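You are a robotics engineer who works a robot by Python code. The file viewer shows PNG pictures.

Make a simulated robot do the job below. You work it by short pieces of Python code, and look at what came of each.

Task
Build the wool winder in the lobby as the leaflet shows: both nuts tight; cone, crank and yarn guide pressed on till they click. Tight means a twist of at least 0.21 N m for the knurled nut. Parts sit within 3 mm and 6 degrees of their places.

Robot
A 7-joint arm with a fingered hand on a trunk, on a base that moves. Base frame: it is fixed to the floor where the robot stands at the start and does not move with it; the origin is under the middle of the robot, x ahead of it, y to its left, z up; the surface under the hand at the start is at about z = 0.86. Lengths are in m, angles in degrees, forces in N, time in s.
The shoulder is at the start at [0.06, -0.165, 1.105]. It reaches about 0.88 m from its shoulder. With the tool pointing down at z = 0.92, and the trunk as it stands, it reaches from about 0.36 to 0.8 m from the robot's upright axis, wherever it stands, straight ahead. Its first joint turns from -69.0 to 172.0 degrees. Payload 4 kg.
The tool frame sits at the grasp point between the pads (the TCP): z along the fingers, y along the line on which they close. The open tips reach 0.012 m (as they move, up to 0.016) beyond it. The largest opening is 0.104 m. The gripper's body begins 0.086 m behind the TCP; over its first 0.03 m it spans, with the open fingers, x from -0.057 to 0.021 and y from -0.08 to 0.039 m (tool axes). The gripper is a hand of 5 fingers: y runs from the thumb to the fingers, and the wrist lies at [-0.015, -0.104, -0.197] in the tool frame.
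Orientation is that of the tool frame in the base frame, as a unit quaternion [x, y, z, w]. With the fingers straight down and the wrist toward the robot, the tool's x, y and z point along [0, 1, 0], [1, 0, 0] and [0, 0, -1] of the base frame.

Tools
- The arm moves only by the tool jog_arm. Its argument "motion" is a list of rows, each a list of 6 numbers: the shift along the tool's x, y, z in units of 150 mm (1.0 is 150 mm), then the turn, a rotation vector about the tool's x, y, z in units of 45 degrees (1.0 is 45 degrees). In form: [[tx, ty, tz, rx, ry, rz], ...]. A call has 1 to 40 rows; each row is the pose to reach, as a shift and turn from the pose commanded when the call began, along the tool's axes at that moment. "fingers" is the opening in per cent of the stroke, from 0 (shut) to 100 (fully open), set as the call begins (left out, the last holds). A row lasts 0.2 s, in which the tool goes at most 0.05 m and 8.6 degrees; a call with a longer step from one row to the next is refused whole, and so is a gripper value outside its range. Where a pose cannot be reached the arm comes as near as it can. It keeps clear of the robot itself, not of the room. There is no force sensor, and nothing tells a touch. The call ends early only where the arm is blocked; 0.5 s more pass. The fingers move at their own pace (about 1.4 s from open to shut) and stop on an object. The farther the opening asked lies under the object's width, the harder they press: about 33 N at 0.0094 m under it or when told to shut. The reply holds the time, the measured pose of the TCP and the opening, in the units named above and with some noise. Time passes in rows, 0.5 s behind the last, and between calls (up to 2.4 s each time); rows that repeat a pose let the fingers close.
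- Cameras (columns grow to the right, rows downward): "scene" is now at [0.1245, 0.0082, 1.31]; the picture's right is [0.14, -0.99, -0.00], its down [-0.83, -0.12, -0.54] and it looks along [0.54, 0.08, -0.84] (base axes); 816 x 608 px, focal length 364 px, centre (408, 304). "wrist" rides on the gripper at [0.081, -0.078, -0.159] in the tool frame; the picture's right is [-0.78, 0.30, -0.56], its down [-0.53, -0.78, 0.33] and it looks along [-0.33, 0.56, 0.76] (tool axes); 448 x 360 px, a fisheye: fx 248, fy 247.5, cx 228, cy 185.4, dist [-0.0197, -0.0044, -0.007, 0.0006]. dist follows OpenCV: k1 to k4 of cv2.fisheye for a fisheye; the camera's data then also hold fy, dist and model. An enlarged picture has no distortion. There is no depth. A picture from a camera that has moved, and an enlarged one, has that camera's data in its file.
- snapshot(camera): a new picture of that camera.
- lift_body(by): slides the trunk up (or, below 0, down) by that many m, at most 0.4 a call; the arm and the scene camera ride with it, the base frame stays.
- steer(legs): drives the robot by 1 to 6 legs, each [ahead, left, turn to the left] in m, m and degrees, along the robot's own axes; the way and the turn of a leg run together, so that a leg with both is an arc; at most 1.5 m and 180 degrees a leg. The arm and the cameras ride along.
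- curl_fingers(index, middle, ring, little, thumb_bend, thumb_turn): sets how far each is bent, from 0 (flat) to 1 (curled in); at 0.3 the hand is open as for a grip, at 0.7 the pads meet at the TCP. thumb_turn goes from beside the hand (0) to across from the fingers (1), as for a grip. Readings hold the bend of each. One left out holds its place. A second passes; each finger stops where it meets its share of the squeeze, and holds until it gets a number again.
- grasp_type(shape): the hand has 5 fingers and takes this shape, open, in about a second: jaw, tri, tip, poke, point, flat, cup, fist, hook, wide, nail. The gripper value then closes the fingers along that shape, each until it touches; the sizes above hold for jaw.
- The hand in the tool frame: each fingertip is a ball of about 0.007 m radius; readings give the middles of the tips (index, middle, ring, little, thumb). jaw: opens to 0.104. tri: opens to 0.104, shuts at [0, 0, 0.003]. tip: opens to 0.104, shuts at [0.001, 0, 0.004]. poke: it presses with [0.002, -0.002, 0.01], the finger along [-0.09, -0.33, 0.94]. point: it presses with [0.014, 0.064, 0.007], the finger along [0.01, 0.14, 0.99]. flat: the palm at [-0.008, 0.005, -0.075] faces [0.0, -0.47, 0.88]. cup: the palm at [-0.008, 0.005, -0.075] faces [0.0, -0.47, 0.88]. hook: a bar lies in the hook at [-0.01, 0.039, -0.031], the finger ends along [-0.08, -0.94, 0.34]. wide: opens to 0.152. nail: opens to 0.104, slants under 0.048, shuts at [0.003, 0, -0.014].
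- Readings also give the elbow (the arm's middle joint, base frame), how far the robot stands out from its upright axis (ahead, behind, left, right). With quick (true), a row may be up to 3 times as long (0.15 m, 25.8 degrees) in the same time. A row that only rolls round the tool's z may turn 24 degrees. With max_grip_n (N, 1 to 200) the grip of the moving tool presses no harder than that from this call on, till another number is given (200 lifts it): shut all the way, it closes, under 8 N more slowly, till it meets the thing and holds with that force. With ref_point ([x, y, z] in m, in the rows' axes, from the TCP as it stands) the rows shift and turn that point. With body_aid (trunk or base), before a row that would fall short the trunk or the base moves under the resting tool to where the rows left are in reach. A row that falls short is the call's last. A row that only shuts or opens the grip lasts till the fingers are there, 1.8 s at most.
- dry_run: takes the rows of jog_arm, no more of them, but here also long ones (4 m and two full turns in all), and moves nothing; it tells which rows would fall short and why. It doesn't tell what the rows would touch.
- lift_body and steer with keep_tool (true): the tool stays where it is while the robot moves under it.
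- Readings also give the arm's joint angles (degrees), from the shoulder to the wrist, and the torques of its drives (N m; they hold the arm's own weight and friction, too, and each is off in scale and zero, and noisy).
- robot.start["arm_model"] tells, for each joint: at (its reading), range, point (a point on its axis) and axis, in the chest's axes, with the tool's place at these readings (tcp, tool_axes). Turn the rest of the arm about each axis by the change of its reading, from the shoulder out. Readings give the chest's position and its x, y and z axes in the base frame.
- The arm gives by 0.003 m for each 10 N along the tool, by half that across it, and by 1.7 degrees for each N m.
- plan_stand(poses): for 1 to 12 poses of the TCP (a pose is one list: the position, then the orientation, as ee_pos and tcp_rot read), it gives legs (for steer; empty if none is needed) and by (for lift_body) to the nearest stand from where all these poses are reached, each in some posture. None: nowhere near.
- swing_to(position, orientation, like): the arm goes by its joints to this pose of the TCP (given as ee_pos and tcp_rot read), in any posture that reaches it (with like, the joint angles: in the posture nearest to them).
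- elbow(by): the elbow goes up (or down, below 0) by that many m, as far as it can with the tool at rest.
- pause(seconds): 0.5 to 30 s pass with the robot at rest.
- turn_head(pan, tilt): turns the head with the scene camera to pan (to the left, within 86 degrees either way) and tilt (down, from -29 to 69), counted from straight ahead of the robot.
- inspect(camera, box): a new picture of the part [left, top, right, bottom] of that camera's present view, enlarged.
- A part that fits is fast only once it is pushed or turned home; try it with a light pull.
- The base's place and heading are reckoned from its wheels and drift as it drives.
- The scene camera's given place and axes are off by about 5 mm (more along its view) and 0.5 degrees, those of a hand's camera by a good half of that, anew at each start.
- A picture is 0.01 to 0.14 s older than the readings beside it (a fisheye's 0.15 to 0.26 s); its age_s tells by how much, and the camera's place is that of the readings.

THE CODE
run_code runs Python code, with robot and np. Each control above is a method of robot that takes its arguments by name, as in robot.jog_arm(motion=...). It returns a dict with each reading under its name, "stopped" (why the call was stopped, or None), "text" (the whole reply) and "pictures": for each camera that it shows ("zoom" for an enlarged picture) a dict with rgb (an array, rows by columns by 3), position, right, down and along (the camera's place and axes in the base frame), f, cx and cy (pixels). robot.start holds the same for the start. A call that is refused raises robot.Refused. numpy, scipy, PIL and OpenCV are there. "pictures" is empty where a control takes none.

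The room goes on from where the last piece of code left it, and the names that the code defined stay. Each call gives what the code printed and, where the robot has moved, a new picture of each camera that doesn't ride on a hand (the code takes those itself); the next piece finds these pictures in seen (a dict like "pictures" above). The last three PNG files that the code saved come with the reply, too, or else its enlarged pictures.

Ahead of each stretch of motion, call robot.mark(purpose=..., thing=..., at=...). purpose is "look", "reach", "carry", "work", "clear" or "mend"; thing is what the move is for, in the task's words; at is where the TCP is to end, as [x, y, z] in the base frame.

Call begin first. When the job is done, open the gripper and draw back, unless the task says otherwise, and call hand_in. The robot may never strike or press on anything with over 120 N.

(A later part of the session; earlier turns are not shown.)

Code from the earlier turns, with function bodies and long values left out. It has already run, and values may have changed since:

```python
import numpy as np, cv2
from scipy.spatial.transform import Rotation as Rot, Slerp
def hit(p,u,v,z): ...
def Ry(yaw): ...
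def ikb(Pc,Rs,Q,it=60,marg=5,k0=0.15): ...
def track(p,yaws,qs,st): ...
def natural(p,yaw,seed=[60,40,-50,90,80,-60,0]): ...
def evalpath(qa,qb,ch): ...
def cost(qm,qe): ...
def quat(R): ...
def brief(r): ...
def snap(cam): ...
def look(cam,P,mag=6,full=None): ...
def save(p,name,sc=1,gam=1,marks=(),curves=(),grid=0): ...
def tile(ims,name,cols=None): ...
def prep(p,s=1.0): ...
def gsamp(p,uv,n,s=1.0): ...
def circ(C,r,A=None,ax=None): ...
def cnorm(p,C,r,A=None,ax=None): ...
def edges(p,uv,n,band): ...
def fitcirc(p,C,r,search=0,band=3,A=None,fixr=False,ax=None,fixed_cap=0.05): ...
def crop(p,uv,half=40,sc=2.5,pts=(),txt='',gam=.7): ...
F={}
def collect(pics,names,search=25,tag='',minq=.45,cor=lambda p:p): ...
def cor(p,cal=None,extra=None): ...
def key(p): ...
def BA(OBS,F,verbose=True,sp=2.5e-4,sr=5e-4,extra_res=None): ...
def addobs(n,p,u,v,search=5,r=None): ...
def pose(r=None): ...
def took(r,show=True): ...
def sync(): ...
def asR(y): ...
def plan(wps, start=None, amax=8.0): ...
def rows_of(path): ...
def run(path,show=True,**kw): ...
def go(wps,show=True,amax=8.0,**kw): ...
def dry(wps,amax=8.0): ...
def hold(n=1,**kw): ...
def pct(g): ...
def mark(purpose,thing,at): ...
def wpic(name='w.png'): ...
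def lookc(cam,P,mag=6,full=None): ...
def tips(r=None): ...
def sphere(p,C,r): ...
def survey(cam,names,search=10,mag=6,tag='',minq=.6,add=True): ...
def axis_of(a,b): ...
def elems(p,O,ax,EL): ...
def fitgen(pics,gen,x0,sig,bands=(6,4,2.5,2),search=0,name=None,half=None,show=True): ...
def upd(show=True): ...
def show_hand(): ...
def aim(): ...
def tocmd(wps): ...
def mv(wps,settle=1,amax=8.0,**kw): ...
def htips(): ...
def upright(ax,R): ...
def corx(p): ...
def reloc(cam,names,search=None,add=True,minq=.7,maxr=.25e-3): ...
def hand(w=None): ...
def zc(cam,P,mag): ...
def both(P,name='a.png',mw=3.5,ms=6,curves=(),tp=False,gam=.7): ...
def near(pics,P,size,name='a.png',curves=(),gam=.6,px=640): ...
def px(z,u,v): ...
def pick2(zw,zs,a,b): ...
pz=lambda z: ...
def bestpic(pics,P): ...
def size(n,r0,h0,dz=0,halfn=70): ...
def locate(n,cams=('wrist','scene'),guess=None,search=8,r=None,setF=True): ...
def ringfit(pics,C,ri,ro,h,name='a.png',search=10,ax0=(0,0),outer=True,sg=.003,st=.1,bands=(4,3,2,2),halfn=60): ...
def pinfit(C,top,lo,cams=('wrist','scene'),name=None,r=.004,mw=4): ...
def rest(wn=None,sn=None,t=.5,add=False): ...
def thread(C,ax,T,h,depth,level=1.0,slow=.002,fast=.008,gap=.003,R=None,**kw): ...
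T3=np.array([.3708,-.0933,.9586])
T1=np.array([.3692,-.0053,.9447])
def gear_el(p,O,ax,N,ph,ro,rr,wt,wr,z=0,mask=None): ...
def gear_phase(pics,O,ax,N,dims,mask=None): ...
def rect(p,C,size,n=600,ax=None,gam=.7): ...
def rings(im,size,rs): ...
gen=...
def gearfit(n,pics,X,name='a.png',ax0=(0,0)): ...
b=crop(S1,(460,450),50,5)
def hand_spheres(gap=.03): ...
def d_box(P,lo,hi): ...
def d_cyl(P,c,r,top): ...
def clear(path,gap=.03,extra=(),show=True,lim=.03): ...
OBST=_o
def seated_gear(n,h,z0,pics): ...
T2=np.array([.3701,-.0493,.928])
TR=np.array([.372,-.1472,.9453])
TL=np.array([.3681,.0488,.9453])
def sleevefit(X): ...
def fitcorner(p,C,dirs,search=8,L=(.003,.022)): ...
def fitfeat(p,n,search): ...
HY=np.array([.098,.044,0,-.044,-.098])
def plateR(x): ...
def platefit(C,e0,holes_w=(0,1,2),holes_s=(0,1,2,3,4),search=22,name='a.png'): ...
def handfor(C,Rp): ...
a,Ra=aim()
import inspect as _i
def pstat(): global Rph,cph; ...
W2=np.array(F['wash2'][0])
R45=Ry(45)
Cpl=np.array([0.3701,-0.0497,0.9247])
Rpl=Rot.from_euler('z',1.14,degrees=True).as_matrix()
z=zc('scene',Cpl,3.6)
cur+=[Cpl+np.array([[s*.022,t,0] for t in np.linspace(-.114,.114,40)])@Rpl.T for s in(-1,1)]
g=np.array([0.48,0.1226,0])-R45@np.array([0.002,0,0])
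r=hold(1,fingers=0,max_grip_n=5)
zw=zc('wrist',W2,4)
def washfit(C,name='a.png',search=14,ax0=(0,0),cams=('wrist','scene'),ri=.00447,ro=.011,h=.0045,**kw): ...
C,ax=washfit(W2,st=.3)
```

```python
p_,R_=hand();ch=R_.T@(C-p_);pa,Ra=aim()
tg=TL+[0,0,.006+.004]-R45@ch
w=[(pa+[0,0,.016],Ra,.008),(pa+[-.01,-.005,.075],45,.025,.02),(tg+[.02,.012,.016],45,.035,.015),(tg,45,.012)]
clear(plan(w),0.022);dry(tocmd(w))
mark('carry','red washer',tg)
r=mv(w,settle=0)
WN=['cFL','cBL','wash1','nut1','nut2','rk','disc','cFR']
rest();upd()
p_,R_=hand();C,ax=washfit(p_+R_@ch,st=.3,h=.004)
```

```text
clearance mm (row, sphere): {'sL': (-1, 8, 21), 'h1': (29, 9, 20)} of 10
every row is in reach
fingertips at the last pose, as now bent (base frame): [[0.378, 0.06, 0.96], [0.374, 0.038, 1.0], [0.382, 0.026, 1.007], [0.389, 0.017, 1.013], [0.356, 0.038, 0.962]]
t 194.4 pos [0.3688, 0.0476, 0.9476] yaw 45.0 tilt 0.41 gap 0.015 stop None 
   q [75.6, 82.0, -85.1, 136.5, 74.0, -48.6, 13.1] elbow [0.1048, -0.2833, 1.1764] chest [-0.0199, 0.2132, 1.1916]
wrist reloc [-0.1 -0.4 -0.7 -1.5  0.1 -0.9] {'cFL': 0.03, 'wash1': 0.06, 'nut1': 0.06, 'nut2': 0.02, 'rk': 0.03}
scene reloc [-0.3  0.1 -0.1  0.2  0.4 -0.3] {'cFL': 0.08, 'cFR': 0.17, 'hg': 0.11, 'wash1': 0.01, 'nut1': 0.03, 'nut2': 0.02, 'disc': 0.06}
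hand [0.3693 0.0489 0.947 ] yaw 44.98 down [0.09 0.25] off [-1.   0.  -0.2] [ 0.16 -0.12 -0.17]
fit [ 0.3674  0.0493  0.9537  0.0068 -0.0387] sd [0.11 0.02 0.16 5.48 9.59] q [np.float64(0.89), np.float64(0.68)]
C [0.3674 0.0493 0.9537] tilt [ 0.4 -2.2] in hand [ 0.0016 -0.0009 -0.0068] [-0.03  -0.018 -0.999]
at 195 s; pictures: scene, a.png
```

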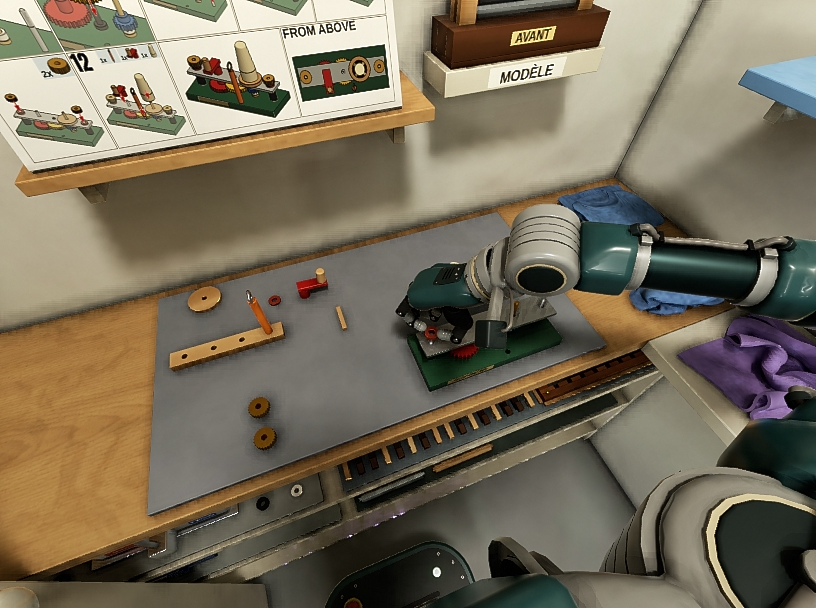

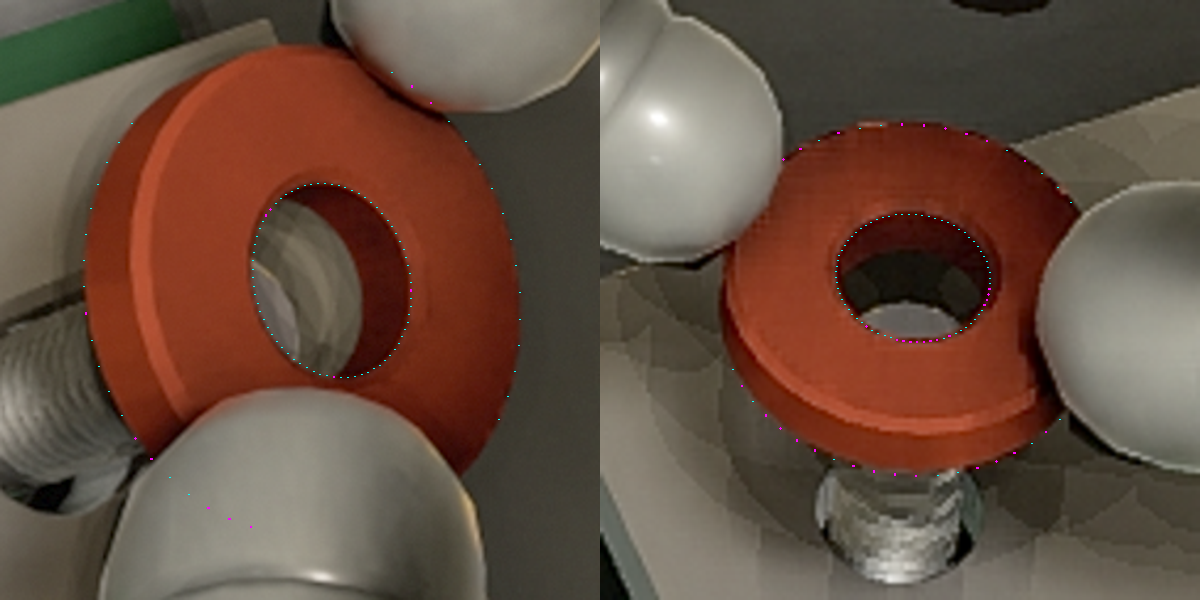

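```python
mark('carry','red washer',[TL[0],TL[1],0.9235])
ch=thread(C,ax,TL,.004,.0152,level=0,fast=.006,gap=.002)
rest();p_,R_=hand();print(p_,aim()[0])
C2,ax2=washfit(p_+R_@ch,st=.3,h=.004,search=8)
```

```text
t 196.5 pos [0.3707, 0.047, 0.9237] yaw 45.0 tilt 0.41 gap 0.0149 stop None 
   q [72.6, 81.4, -86.8, 135.2, 70.1, -45.7, 13.4] elbow [0.1046, -0.2823, 1.1706] chest [-0.0199, 0.2131, 1.1916]
wrist reloc [-1.7  0.8 -0.2  0.1  0.4  0.6] {'cFL': 0.03, 'wash1': 0.13, 'nut1': 0.05, 'nut2': 0.05, 'rk': 0.11}
scene reloc [-0.2  0.1 -0.1  0.2  0.3 -0.2] {'cFL': 0.08, 'cFR': 0.15, 'hg': 0.11, 'wash1': 0.01, 'nut1': 0.02, 'nut2': 0.02, 'disc': 0.03}
[0.371  0.0475 0.924 ] [0.3699 0.0482 0.9233]
fit [ 0.368   0.0487  0.9331  0.0489 -0.0304] sd [ 0.19  0.04  0.27  8.89 13.83] q [np.float64(0.33), np.float64(0.21)]
C [0.368  0.0487 0.9331] tilt [ 2.8 -1.7] in hand [ 0.003  -0.0012 -0.0091] [-0.055  0.017 -0.998]
at 197 s; pictures: scene, a.png
```

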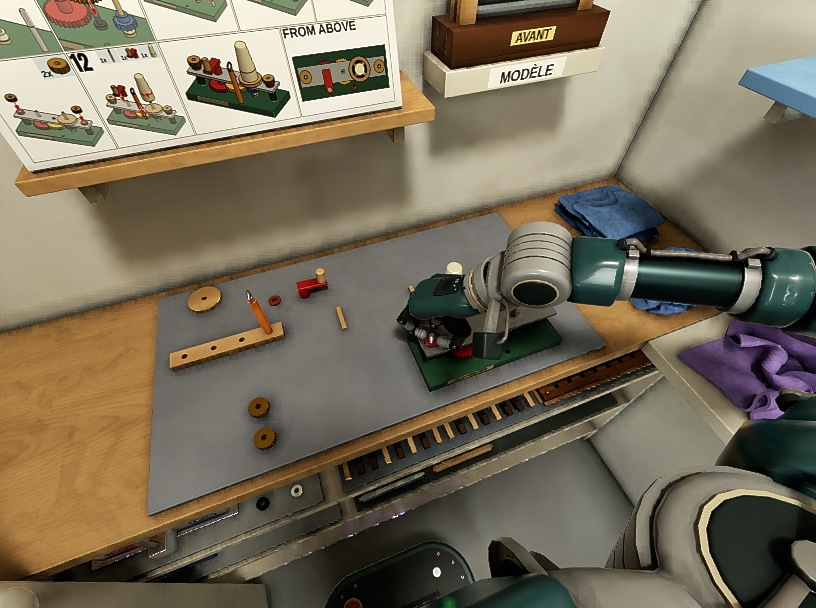

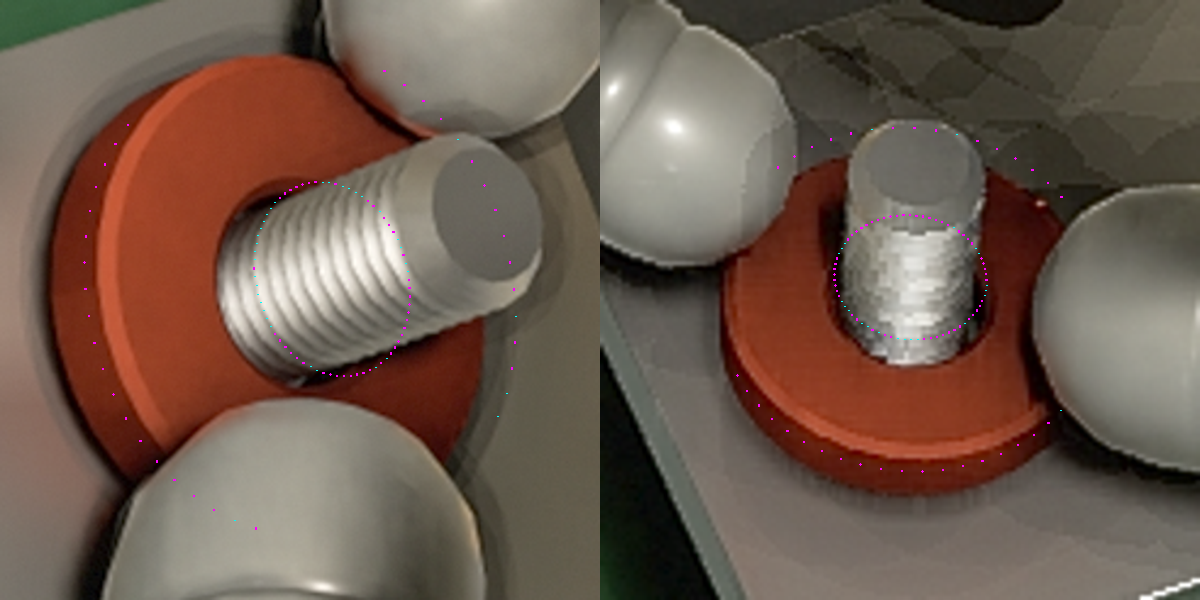

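```python
X,ims=locate('wash1',setF=False)
W1=np.array(F['wash1'][0]);print(W1)
for yw in (-30,-15,15,30,45,60,75,90,105):
    R=Ry(yw);g=np.array([W1[0],W1[1],0])-R@np.array([0.002,0,0])
    print(yw,end=' ');clear([(np.r_[g[:2],z],R) for z in (0.8645,0.88,0.895,0.91)],0.033,lim=.05)
print(htips())
```

```text
wash1 wrist [0.5806 0.2726 0.8735] r 4.31 q 0.92
  wash1 scene [0.5805 0.2727 0.8735] r 4.49 q 0.87
  wash1 [0.5807 0.2727 0.8735] [0.04 0.04]
[0.5806 0.2727 0.8735]
-30 clearance mm (row, sphere): {'shelf': (44, 3, 0), 'brL': (40, 3, 3), 'guide': (-2, 0, 2), 'ring': (-23, 0, 2), 'crank': (-11, 0, 35)} of 4
-15 clearance mm (row, sphere): {'shelf': (50, 3, 0), 'guide': (1, 0, 2), 'ring': (-16, 0, 2), 'crank': (-10, 0, 36)} of 4
15 clearance mm (row, sphere): {'shelf': (42, 3, 0), 'wall': (47, 0, 16), 'guide': (18, 0, 5), 'ring': (11, 0, 5), 'crank': (-9, 0, 37)} of 4
30 clearance mm (row, sphere): {'shelf': (32, 3, 0), 'wall': (39, 0, 16), 'guide': (27, 0, 5), 'ring': (21, 0, 5), 'crank': (-4, 0, 37)} of 4
45 clearance mm (row, sphere): {'shelf': (19, 3, 0), 'leaflet': (45, 3, 0), 'wall': (34, 0, 16), 'guide': (36, 0, 17), 'ring': (29, 0, 3), 'crank': (6, 0, 18)} of 4
60 clearance mm (row, sphere): {'shelf': (9, 3, 0), 'leaflet': (33, 3, 0), 'wall': (32, 0, 16), 'guide': (43, 0, 6), 'ring': (38, 0, 6), 'crank': (-3, 0, 18)} of 4
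75 clearance mm (row, sphere): {'shelf': (8, 3, 0), 'leaflet': (26, 3, 0), 'wall': (33, 0, 16), 'guide': (47, 0, 7), 'ring': (42, 1, 7), 'crank': (-8, 0, 18)} of 4
90 clearance mm (row, sphere): {'shelf': (8, 3, 0), 'leaflet': (26, 3, 0), 'wall': (35, 0, 0), 'guide': (45, 0, 8), 'ring': (41, 2, 8), 'crank': (-9, 0, 18)} of 4
105 clearance mm (row, sphere): {'shelf': (8, 3, 0), 'leaflet': (26, 3, 0), 'wall': (9, 0, 0), 'guide': (40, 0, 8), 'ring': (35, 2, 8), 'crank': (-8, 0, 18)} of 4
[[0.3785 0.0597 0.9375]
 [0.3748 0.0382 0.9772]
 [0.3846 0.0258 0.9845]
 [0.3912 0.0171 0.9914]
 [0.3564 0.0376 0.9386]]
at 197 s; pictures: 1810_zoom.png, 1812_zoom.png
```

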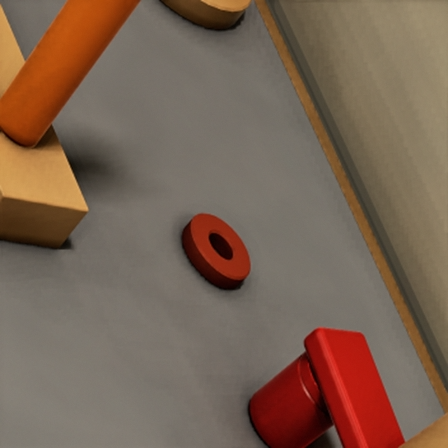

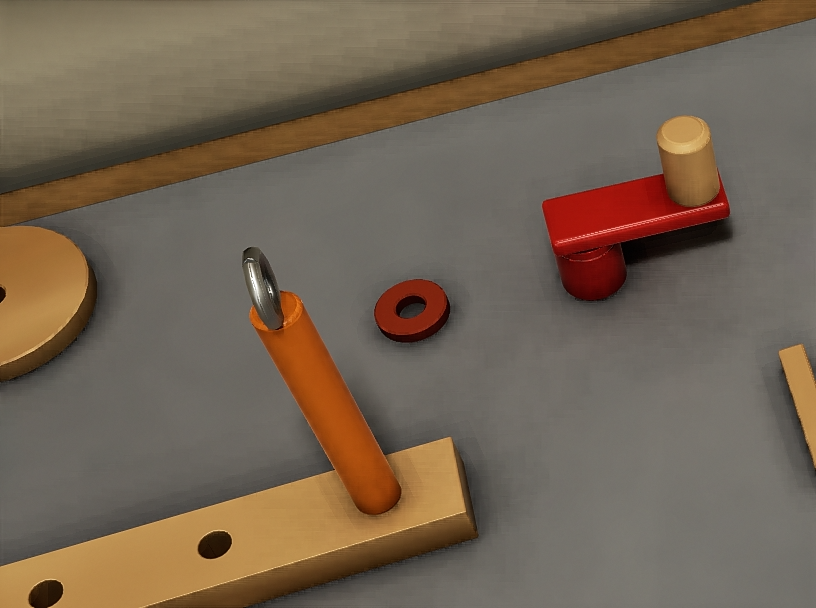

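```python
Pc=np.array([0.58,0.205,0.895])
zw=zc('wrist',Pc,6);zs=zc('scene',Pc,6)
near([zw,zs],Pc,0.09,'a.png')
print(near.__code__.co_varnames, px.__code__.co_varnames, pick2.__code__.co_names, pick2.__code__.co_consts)
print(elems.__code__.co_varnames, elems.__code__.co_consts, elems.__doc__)
print(fitgen.__doc__)
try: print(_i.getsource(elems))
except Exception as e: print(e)
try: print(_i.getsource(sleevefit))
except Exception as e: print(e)
```

```text
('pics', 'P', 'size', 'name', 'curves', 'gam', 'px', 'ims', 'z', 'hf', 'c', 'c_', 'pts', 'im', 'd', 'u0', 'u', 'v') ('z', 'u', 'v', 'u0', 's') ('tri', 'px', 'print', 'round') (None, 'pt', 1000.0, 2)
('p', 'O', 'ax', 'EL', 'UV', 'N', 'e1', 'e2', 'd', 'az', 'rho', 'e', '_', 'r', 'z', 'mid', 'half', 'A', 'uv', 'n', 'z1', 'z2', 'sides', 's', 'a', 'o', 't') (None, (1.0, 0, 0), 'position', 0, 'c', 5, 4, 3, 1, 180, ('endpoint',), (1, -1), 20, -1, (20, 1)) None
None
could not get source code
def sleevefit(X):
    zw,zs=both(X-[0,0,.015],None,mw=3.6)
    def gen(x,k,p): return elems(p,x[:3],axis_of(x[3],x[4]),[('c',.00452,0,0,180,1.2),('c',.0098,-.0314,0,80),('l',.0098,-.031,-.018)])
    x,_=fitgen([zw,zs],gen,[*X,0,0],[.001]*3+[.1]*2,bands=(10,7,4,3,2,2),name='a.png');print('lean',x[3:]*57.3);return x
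at 197 s; pictures: a.png
```

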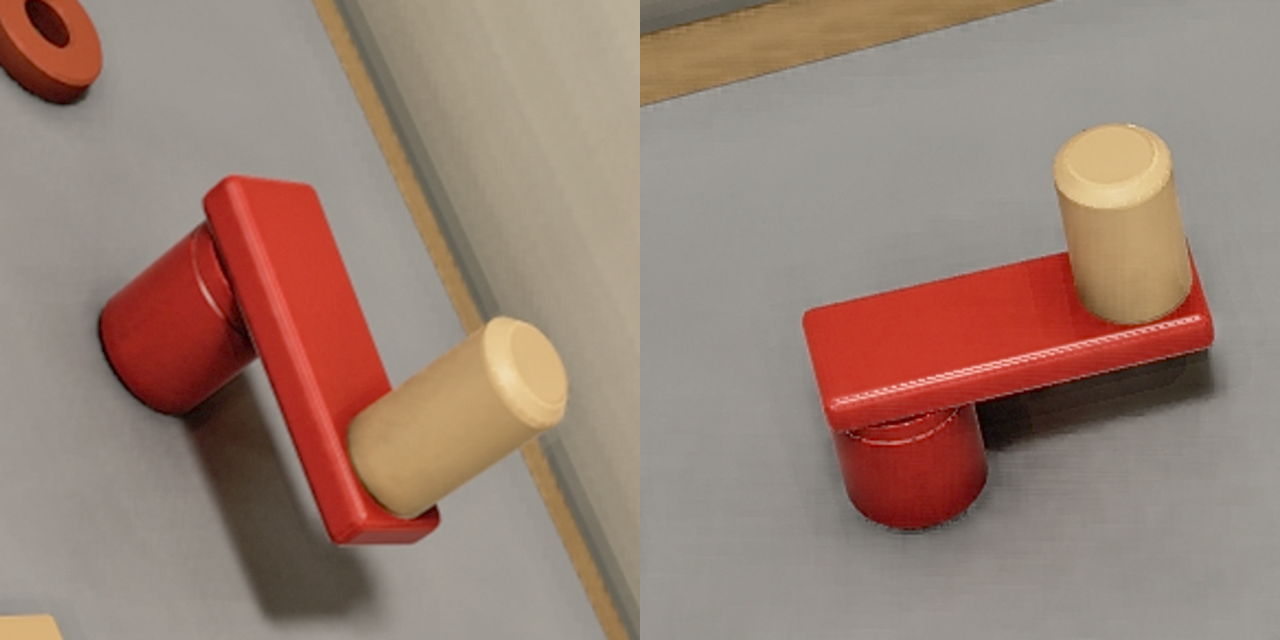

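```python
print(zw.keys());
kn=pick2(zw,zs,(535,368),(1112,153))
c1=pick2(zw,zs,(228,178),(836,402))
c2=pick2(zw,zs,(312,186),(807,313))
c3=pick2(zw,zs,(357,532),(1205,317))
```

```text
dict_keys(['position', 'right', 'down', 'along', 'f', 'cx', 'cy', 'age_s', 'rgb', 'cam', 'raw', '_crop'])
pt [0.5784 0.1789 0.9213] [0.23 0.23]
pt [0.5669 0.2238 0.8991] [0.53 0.53]
pt [0.5852 0.2246 0.8991] [0.07 0.07]
pt [0.5713 0.1728 0.8925] [0.26 0.26]
at 197 s; pictures: none, as the robot has not moved
```

```python
OBST['crank']=('b',[0.566,0.170,0.86],[0.588,0.227,0.8995]);OBST['knob']=('c',[0.5784,0.179],0.008,0.9215)
OBST['rack']=('b',[0.492,0.268,0.86],[0.522,0.44,0.884])
for yw in (15,25,30,35,40,45):
    R=Ry(yw);g=np.array([W1[0],W1[1],0])-R@np.array([0.002,0,0])
    print(yw,end=' ');clear([(np.r_[g[:2],z],R) for z in (0.8645,0.88,0.895,0.91)],0.033,lim=.05)
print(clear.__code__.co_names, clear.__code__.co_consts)
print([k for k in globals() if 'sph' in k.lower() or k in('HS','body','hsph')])
```

```text
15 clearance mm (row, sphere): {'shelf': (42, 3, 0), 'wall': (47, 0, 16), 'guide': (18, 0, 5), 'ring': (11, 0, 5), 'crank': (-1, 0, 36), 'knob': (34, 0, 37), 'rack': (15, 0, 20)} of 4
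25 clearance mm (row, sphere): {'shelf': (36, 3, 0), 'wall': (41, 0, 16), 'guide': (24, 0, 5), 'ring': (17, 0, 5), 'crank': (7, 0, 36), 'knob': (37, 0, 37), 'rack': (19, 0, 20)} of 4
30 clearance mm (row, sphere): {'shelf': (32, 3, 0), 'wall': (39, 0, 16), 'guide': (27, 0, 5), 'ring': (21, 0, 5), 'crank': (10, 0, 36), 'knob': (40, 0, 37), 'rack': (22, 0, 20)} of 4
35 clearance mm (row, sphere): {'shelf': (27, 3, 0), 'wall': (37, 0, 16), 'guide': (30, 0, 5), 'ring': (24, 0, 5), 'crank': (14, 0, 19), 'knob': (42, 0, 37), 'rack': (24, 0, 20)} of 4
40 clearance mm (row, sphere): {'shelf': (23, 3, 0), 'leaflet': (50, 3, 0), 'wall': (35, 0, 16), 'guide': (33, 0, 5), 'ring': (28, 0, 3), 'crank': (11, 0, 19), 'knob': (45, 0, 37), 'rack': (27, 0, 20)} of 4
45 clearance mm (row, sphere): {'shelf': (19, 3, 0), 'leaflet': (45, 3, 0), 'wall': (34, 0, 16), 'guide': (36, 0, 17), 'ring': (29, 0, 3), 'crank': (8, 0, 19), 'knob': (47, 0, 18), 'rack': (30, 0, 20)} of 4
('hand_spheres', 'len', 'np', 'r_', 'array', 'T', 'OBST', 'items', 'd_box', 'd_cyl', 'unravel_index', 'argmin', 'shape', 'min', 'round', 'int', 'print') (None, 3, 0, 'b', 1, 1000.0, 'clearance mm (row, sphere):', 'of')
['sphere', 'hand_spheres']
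at 197 s; pictures: none, as the robot has not moved
```

```python
R35=Ry(35);g=np.array([W1[0],W1[1],0])-R35@np.array([0.0025,-0.0008,0])
pa,Ra=aim()
w=[(pa+[0,0,0.034],Ra,.017,.008),(np.r_[.47,.15,0.955],38,.045,.03),(np.r_[g[:2]+[-.02,-.018],0.912],35,.035,.015),(np.r_[g[:2],0.893],35,.015)]
P=plan(w);clear(P,0.033,lim=.04);dry(tocmd(w))
```

```text
clearance mm (row, sphere): {'shelf': (39, 10, 0), 'wall': (36, 11, 16), 'guide': (33, 11, 17), 'ring': (27, 11, 17), 'crank': (16, 10, 21), 'sL': (6, 2, 21), 'h1': (24, 0, 20), 'knob': (27, 8, 36), 'rack': (31, 10, 21)} of 12
every row is in reach
fingertips at the last pose, as now bent (base frame): [[0.593, 0.281, 0.906], [0.586, 0.261, 0.946], [0.593, 0.246, 0.954], [0.598, 0.237, 0.96], [0.568, 0.263, 0.908]]
at 197 s; pictures: scene
```

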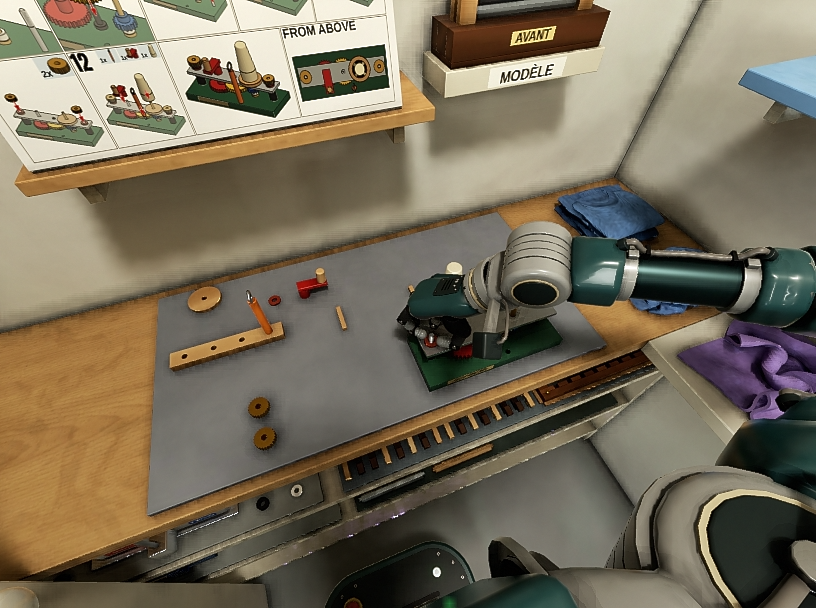

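```python
mark('clear','red washer',pa+[0,0,.04])
hold(1,fingers=pct(0.033))
w[0]=(pa+[0,0,0.04],Ra,.02,.008)
mark('reach','red washer',np.r_[g[:2],0.8645])
r=mv(w,settle=0)
WN=['cFL','cBL','nut1','nut2','rk','disc'];SN=['cFL','cBL','cFR','hg','nut1','nut2','disc']
rest();upd()
X,ims=locate('wash1',setF=False)
zw=snap('wrist');save(zw,'w.png',2)
z=zc('scene',TL,6);save(z,'b.png',1,.7,curves=[circ(np.r_[TL[:2],.9288],.0105)])
```

```text
t 198.5 pos [0.3705, 0.0472, 0.9239] yaw 45.0 tilt 0.41 gap 0.032 stop None 
   q [72.6, 81.4, -86.8, 135.3, 70.1, -45.7, 13.5] elbow [0.1092, -0.2818, 1.171] chest [-0.02, 0.2131, 1.1916]
t 201.4 pos [0.5833, 0.2708, 0.8928] yaw 35.2 tilt 0.16 gap 0.032 stop None 
   q [77.4, 25.8, -88.6, 89.4, 57.8, -54.3, 36.1] elbow [0.3461, -0.0793, 1.1218] chest [-0.0182, 0.2135, 1.1875]
wrist reloc [-0.4 -0.8 -0.4  0.4 -0.5  0.5] {'rk': 0.01, 'disc': 0.0}
scene reloc [-0.   0.  -0.   0.   0.1  0. ] {'cFL': 0.01, 'cBL': 0.04, 'cFR': 0.02, 'hg': 0.05, 'nut1': 0.03, 'nut2': 0.0, 'disc': 0.03}
hand [0.5837 0.2711 0.8938] yaw 35.16 down [ 0.07 -0.04] off [0.  0.  0.6] [ 0.12 -0.2  -0.01]
  wash1 wrist [0.5804 0.2728 0.8735] r 4.46 q 0.95
  wash1 scene [0.5806 0.2727 0.8735] r 4.46 q 0.90
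  wash1 [0.5804 0.2727 0.8737] [0.06 0.06]
at 202 s; pictures: scene, w.png, b.png
```

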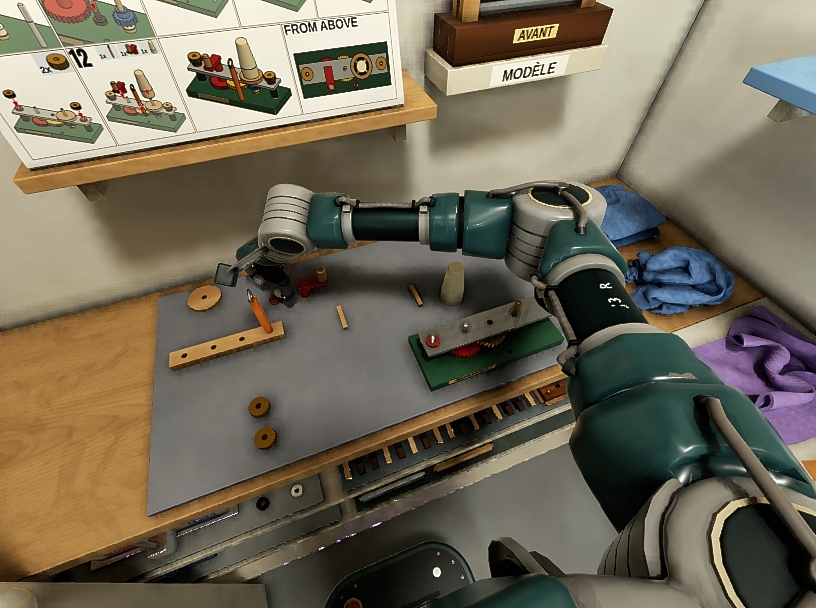

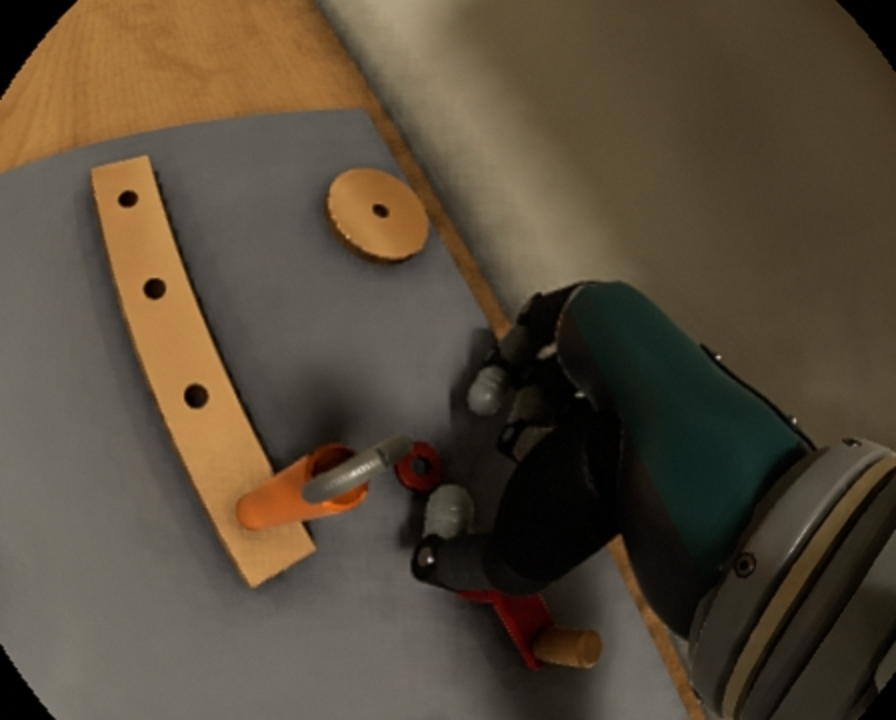

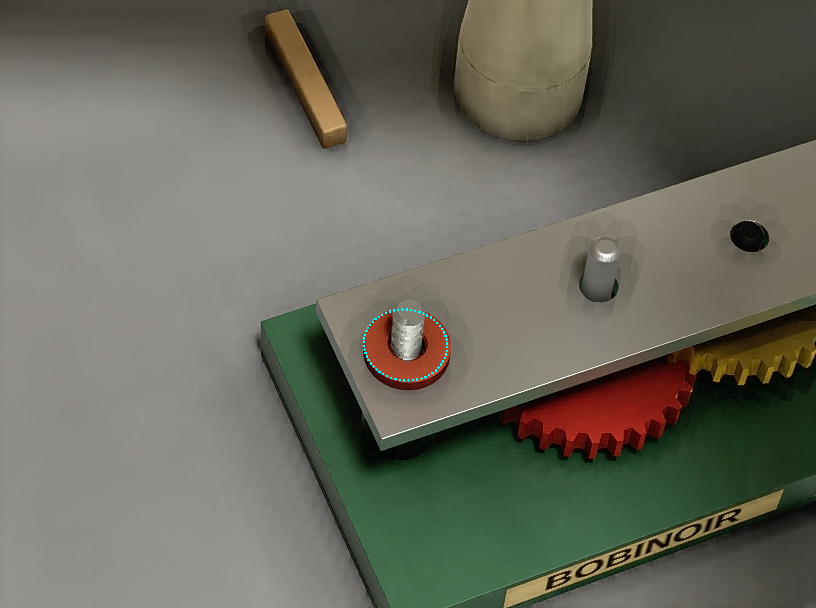

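```python
X,ims=locate('disc',setF=False)
Pg=np.array([0.506,0.288,0.94])
zw=zc('wrist',Pg,2.2);zs=zc('scene',Pg,5.5)
GW,GS_=zw,zs
near([zw,zs],Pg,0.15,'a.png')
Pr=np.array([0.506,0.288,0.978]);zw2=zc('wrist',Pr,2.6);zs2=zc('scene',Pr,6)
near([zw2,zs2],Pr,0.05,'b.png')
```

```text
disc wrist [0.6259 0.3935 0.8767] r 4.44 q 1.00
  disc scene [0.6258 0.3935 0.8767] r 4.44 q 0.97
  disc [0.6259 0.3935 0.8766] [0. 0.]
at 202 s; pictures: a.png, b.png
```

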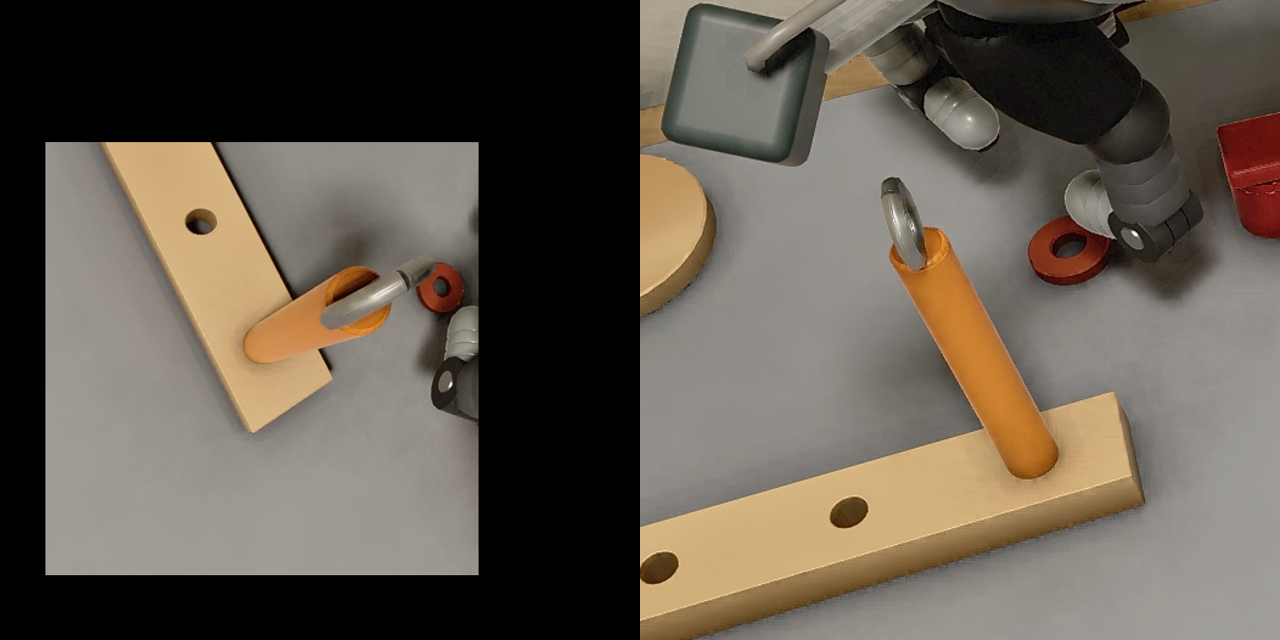

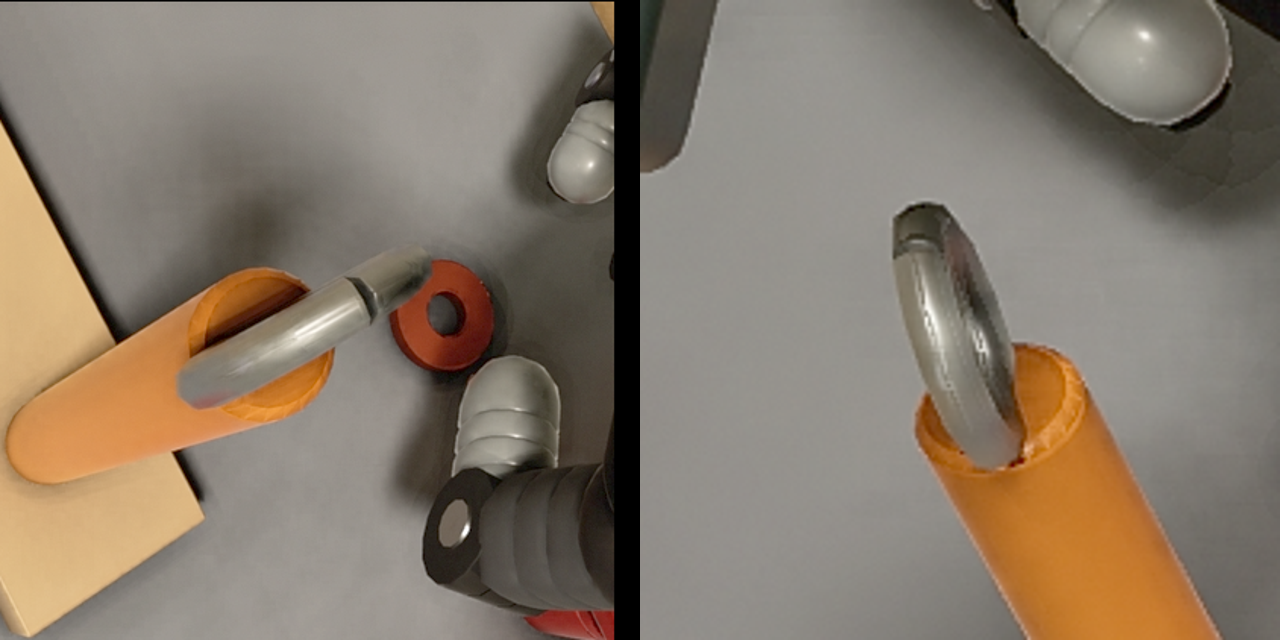

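```python
a=hit(zw2,*px(zw2,190,390),0.9805);b=hit(zw2,*px(zw2,424,264),0.9805);print(a,b,np.degrees(np.arctan2(*(b-a)[[1,0]])),np.linalg.norm(b-a))
print(pick2(zw2,zs2,(262,343),(1000,407)))
def gen(x,k,p): return elems(p,np.r_[x[:2],0.968],axis_of(x[2],x[3]),[('l',x[4],-.08,-.012)])
xg,_=fitgen([GW,GS_],gen,[.506,.288,0,0,.006],[.003,.003,.05,.05,.002],bands=(10,7,4,3,2,2),name='a.png');print(xg)
G0=dict(x=xg.copy(),ring=np.degrees(np.arctan2(*(b-a)[[1,0]])),a=a,b=b)
```

```text
Traceback (most recent call last):
  File "code122", line 1, in <module>
    a=hit(zw2,*px(zw2,190,390),0.9805);b=hit(zw2,*px(zw2,424,264),0.9805);print(a,b,np.degrees(np.arctan2(*(b-a)[[1,0]])),np.linalg.norm(b-a))
TypeError: hit() takes 4 positional arguments but 5 were given
at 202 s; pictures: none, as the robot has not moved
```

```python
g=np.array([0.5805,0.2727,0])-R35@np.array([0.0025,-0.0008,0])
mark('reach','red washer',np.r_[g[:2],0.8645])
r=mv([(np.r_[g[:2],0.872],35,.012),(np.r_[g[:2],0.8645],35,.004)],settle=0)
r=hold(1,fingers=0,max_grip_n=5)
print(r['fingertips'],r['joint torques'])
rest(t=0)
C,ax=washfit(W1,st=.3,h=.004)
```

```text
t 203.0 pos [0.582, 0.2705, 0.8628] yaw 35.2 tilt 0.11 gap 0.0324 stop None 
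   q [74.9, 25.4, -90.4, 88.1, 54.8, -51.4, 37.3] elbow [0.3445, -0.0749, 1.1116] chest [-0.0168, 0.2136, 1.1906]
t 204.5 pos [0.582, 0.2703, 0.8651] yaw 35.2 tilt 0.11 gap 0.0154 stop None 
   q [74.9, 25.4, -90.3, 88.1, 54.9, -51.4, 37.3] elbow [0.3445, -0.0749, 1.1116] chest [-0.0172, 0.2134, 1.1906]
[[0.003, 0.0141, -0.0132], [-0.0097, -0.0027, -0.0522], [-0.0256, -0.0069, -0.0594], [-0.0363, -0.0078, -0.0647], [0.0035, -0.0166, -0.0143]] [16.9, -0.7, 7.17, 0.58, -0.41, 0.41, 0.04]
wrist reloc [-0.8  0.4  0.5 -0.5 -0.8 -0.5] {'rk': 0.01, 'disc': 0.01}
scene reloc [ 0.1 -0.   0.1  0.1 -0.   0.1] {'cFL': 0.06, 'cBL': 0.03, 'hg': 0.05, 'nut1': 0.03, 'nut2': 0.02, 'disc': 0.03}
fit [ 0.5782  0.2721  0.8752 -0.022  -0.0412] sd [ 0.17  0.04  0.22  7.84 10.6 ] q [np.float64(0.45), np.float64(0.56)]
C [0.5782 0.2721 0.8752] tilt [-1.3 -2.4] in hand [ 0.0025 -0.0022 -0.01  ] [-0.022 -0.043 -0.999]
at 205 s; pictures: scene, a.png
```

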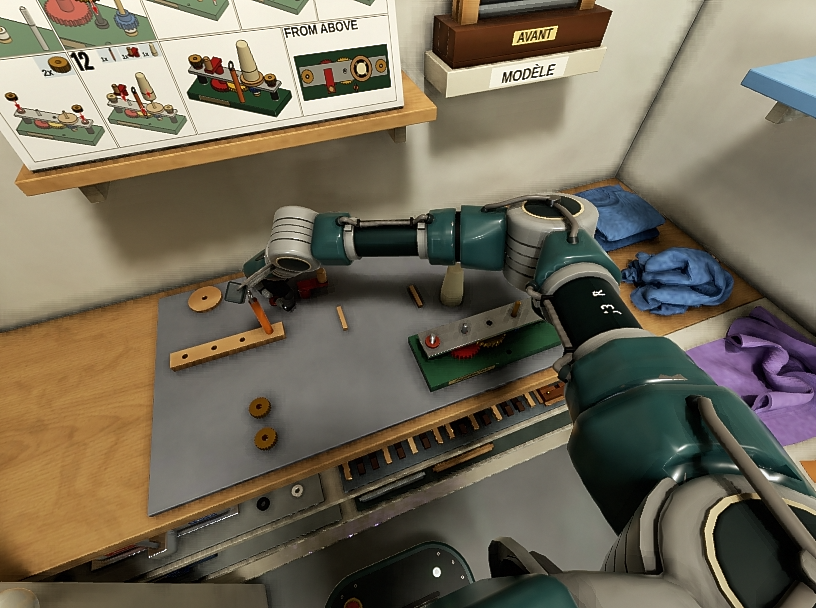

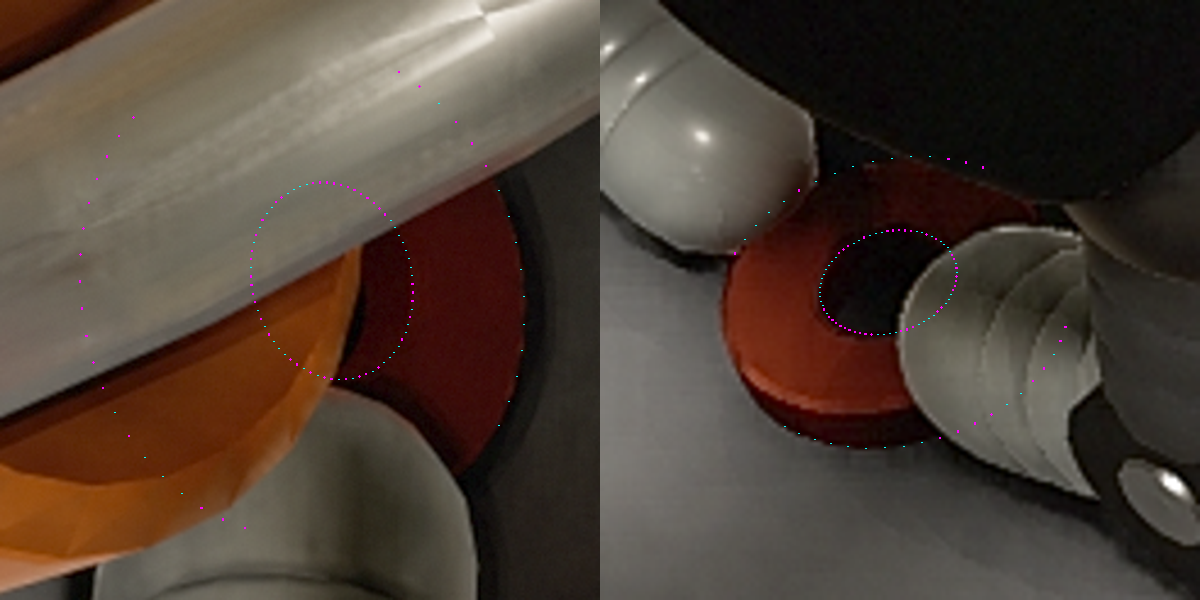

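```python
a=hit(*px(zw2,190,390),0.9805);b=hit(*px(zw2,424,264),0.9805);print(a,b,np.degrees(np.arctan2(*(b-a)[[1,0]])),np.linalg.norm(b-a))
print(pick2(zw2,zs2,(262,343),(1000,407)))
def gen(x,k,p): return elems(p,np.r_[x[:2],0.968],axis_of(x[2],x[3]),[('l',x[4],-.08,-.012)])
xg,_=fitgen([GW,GS_],gen,[.506,.288,0,0,.006],[.003,.003,.05,.05,.002],bands=(10,7,4,3,2,2),name='b.png');print(xg)
G0=dict(x=xg.copy(),ring=np.degrees(np.arctan2(*(b-a)[[1,0]])),a=a,b=b)
pa,Ra=aim();ch=np.array([0.0018,-0.0009,-0.0068])
tg=TR+[0,0,.006+.004]-R45@ch
w=[(pa+[0,0,.016],Ra,.008),(pa+[-.008,-.006,.045],35,.02,.012),(np.r_[.47,.15,0.975],38,.045,.04),(np.r_[.40,-.07,0.985],45,.048,.04),(tg+[.002,.004,.016],45,.03,.01),(tg,45,.012)]
clear(plan(w),0.022);dry(tocmd(w))
```

```text
[0.4939 0.2883 0.9805] [0.5151 0.2879 0.9805] -0.9739690430753181 0.02121974777301655
pt [0.5048 0.2883 0.9687] [0.09 0.09]
[0.5048 0.2883 0.9687]
fit [ 0.5049  0.2883 -0.0066 -0.0012  0.0065] sd [0.39 0.09 7.8  1.82 0.04] q [np.float64(0.85), np.float64(0.8)]
[ 0.5049  0.2883 -0.0066 -0.0012  0.0065]
clearance mm (row, sphere): {'ring': (25, 0, 5), 'crank': (16, 0, 19), 'h3': (13, 12, 21), 'sR': (5, 16, 21), 'rack': (28, 0, 20)} of 17
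every row is in reach
fingertips at the last pose, as now bent (base frame): [[0.382, -0.137, 0.96], [0.378, -0.157, 0.999], [0.387, -0.172, 1.007], [0.394, -0.18, 1.012], [0.36, -0.159, 0.962]]
at 205 s; pictures: scene, b.png
```

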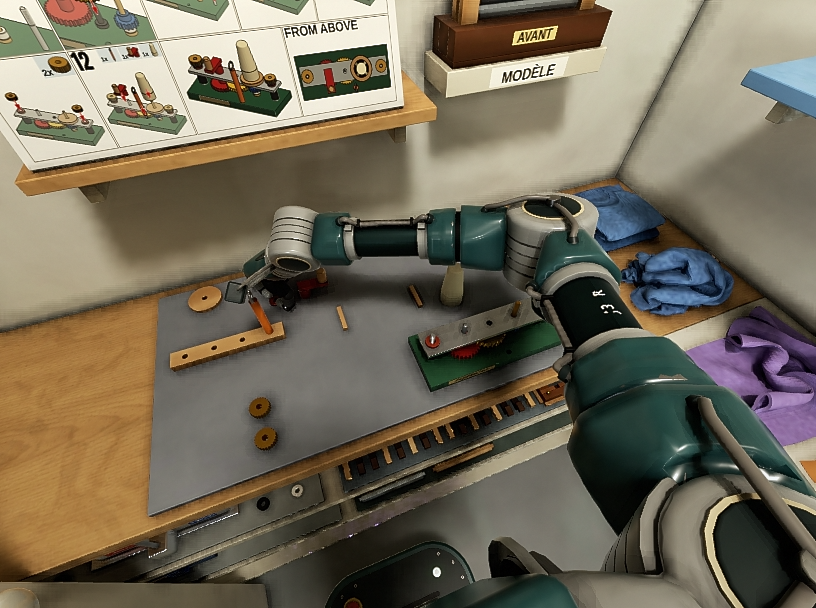

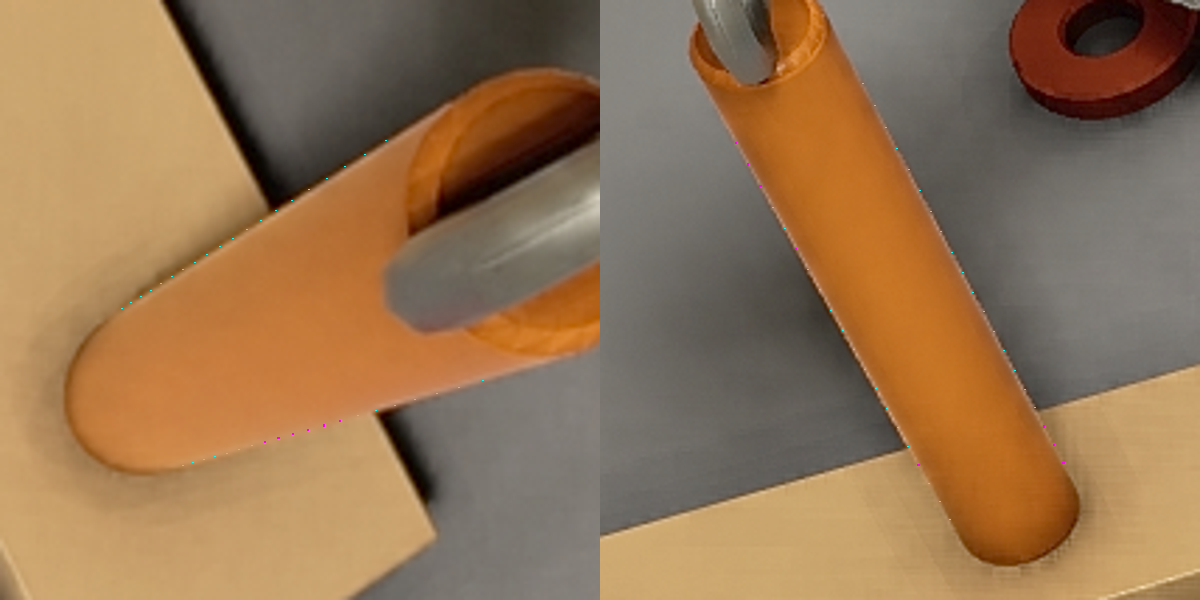

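```python
mark('carry','red washer',tg)
r=mv(w,settle=0)
WN=['cFL','cBL','nut1','nut2','rk','cFR','hg','cBR'];SN=['cFL','cBL','cFR','hg','nut1','nut2','disc']
rest();upd()
p_,R_=hand();C,ax=washfit(p_+R_@ch,st=.3,h=.004)
```

```text
t 209.1 pos [0.3743, -0.1512, 0.9478] yaw 45.1 tilt 0.41 gap 0.0143 stop None 
   q [76.0, 100.1, -85.0, 114.0, 111.7, -51.0, -40.6] elbow [-0.0007, -0.2863, 1.1955] chest [-0.0193, 0.211, 1.1863]
wrist reloc [-0.2  1.   0.   2.4 -1.2  0.4] {'cFL': 0.07, 'cFR': 0.15, 'hg': 0.4}
scene reloc [-0.1 -0.1 -0.   0.   0.2 -0.1] {'cFL': 0.03, 'cBL': 0.05, 'cFR': 0.03, 'hg': 0.02, 'nut1': 0.02, 'nut2': 0.01, 'disc': 0.02}
hand [ 0.3756 -0.1494  0.9468] yaw 44.99 down [-0.24 -0.13] off [ 1.8 -1.6 -1.1] [-0.01  0.04 -0.02]
fit [ 0.3729 -0.1486  0.9546 -0.0261 -0.063 ] sd [0.07 0.02 0.09 6.15 8.91] q [np.float64(0.76), np.float64(0.41)]
C [ 0.3729 -0.1486  0.9546] tilt [-1.5 -3.6] in hand [ 0.0025 -0.0014 -0.0077] [-0.025 -0.067 -0.997]
at 210 s; pictures: scene, a.png
```

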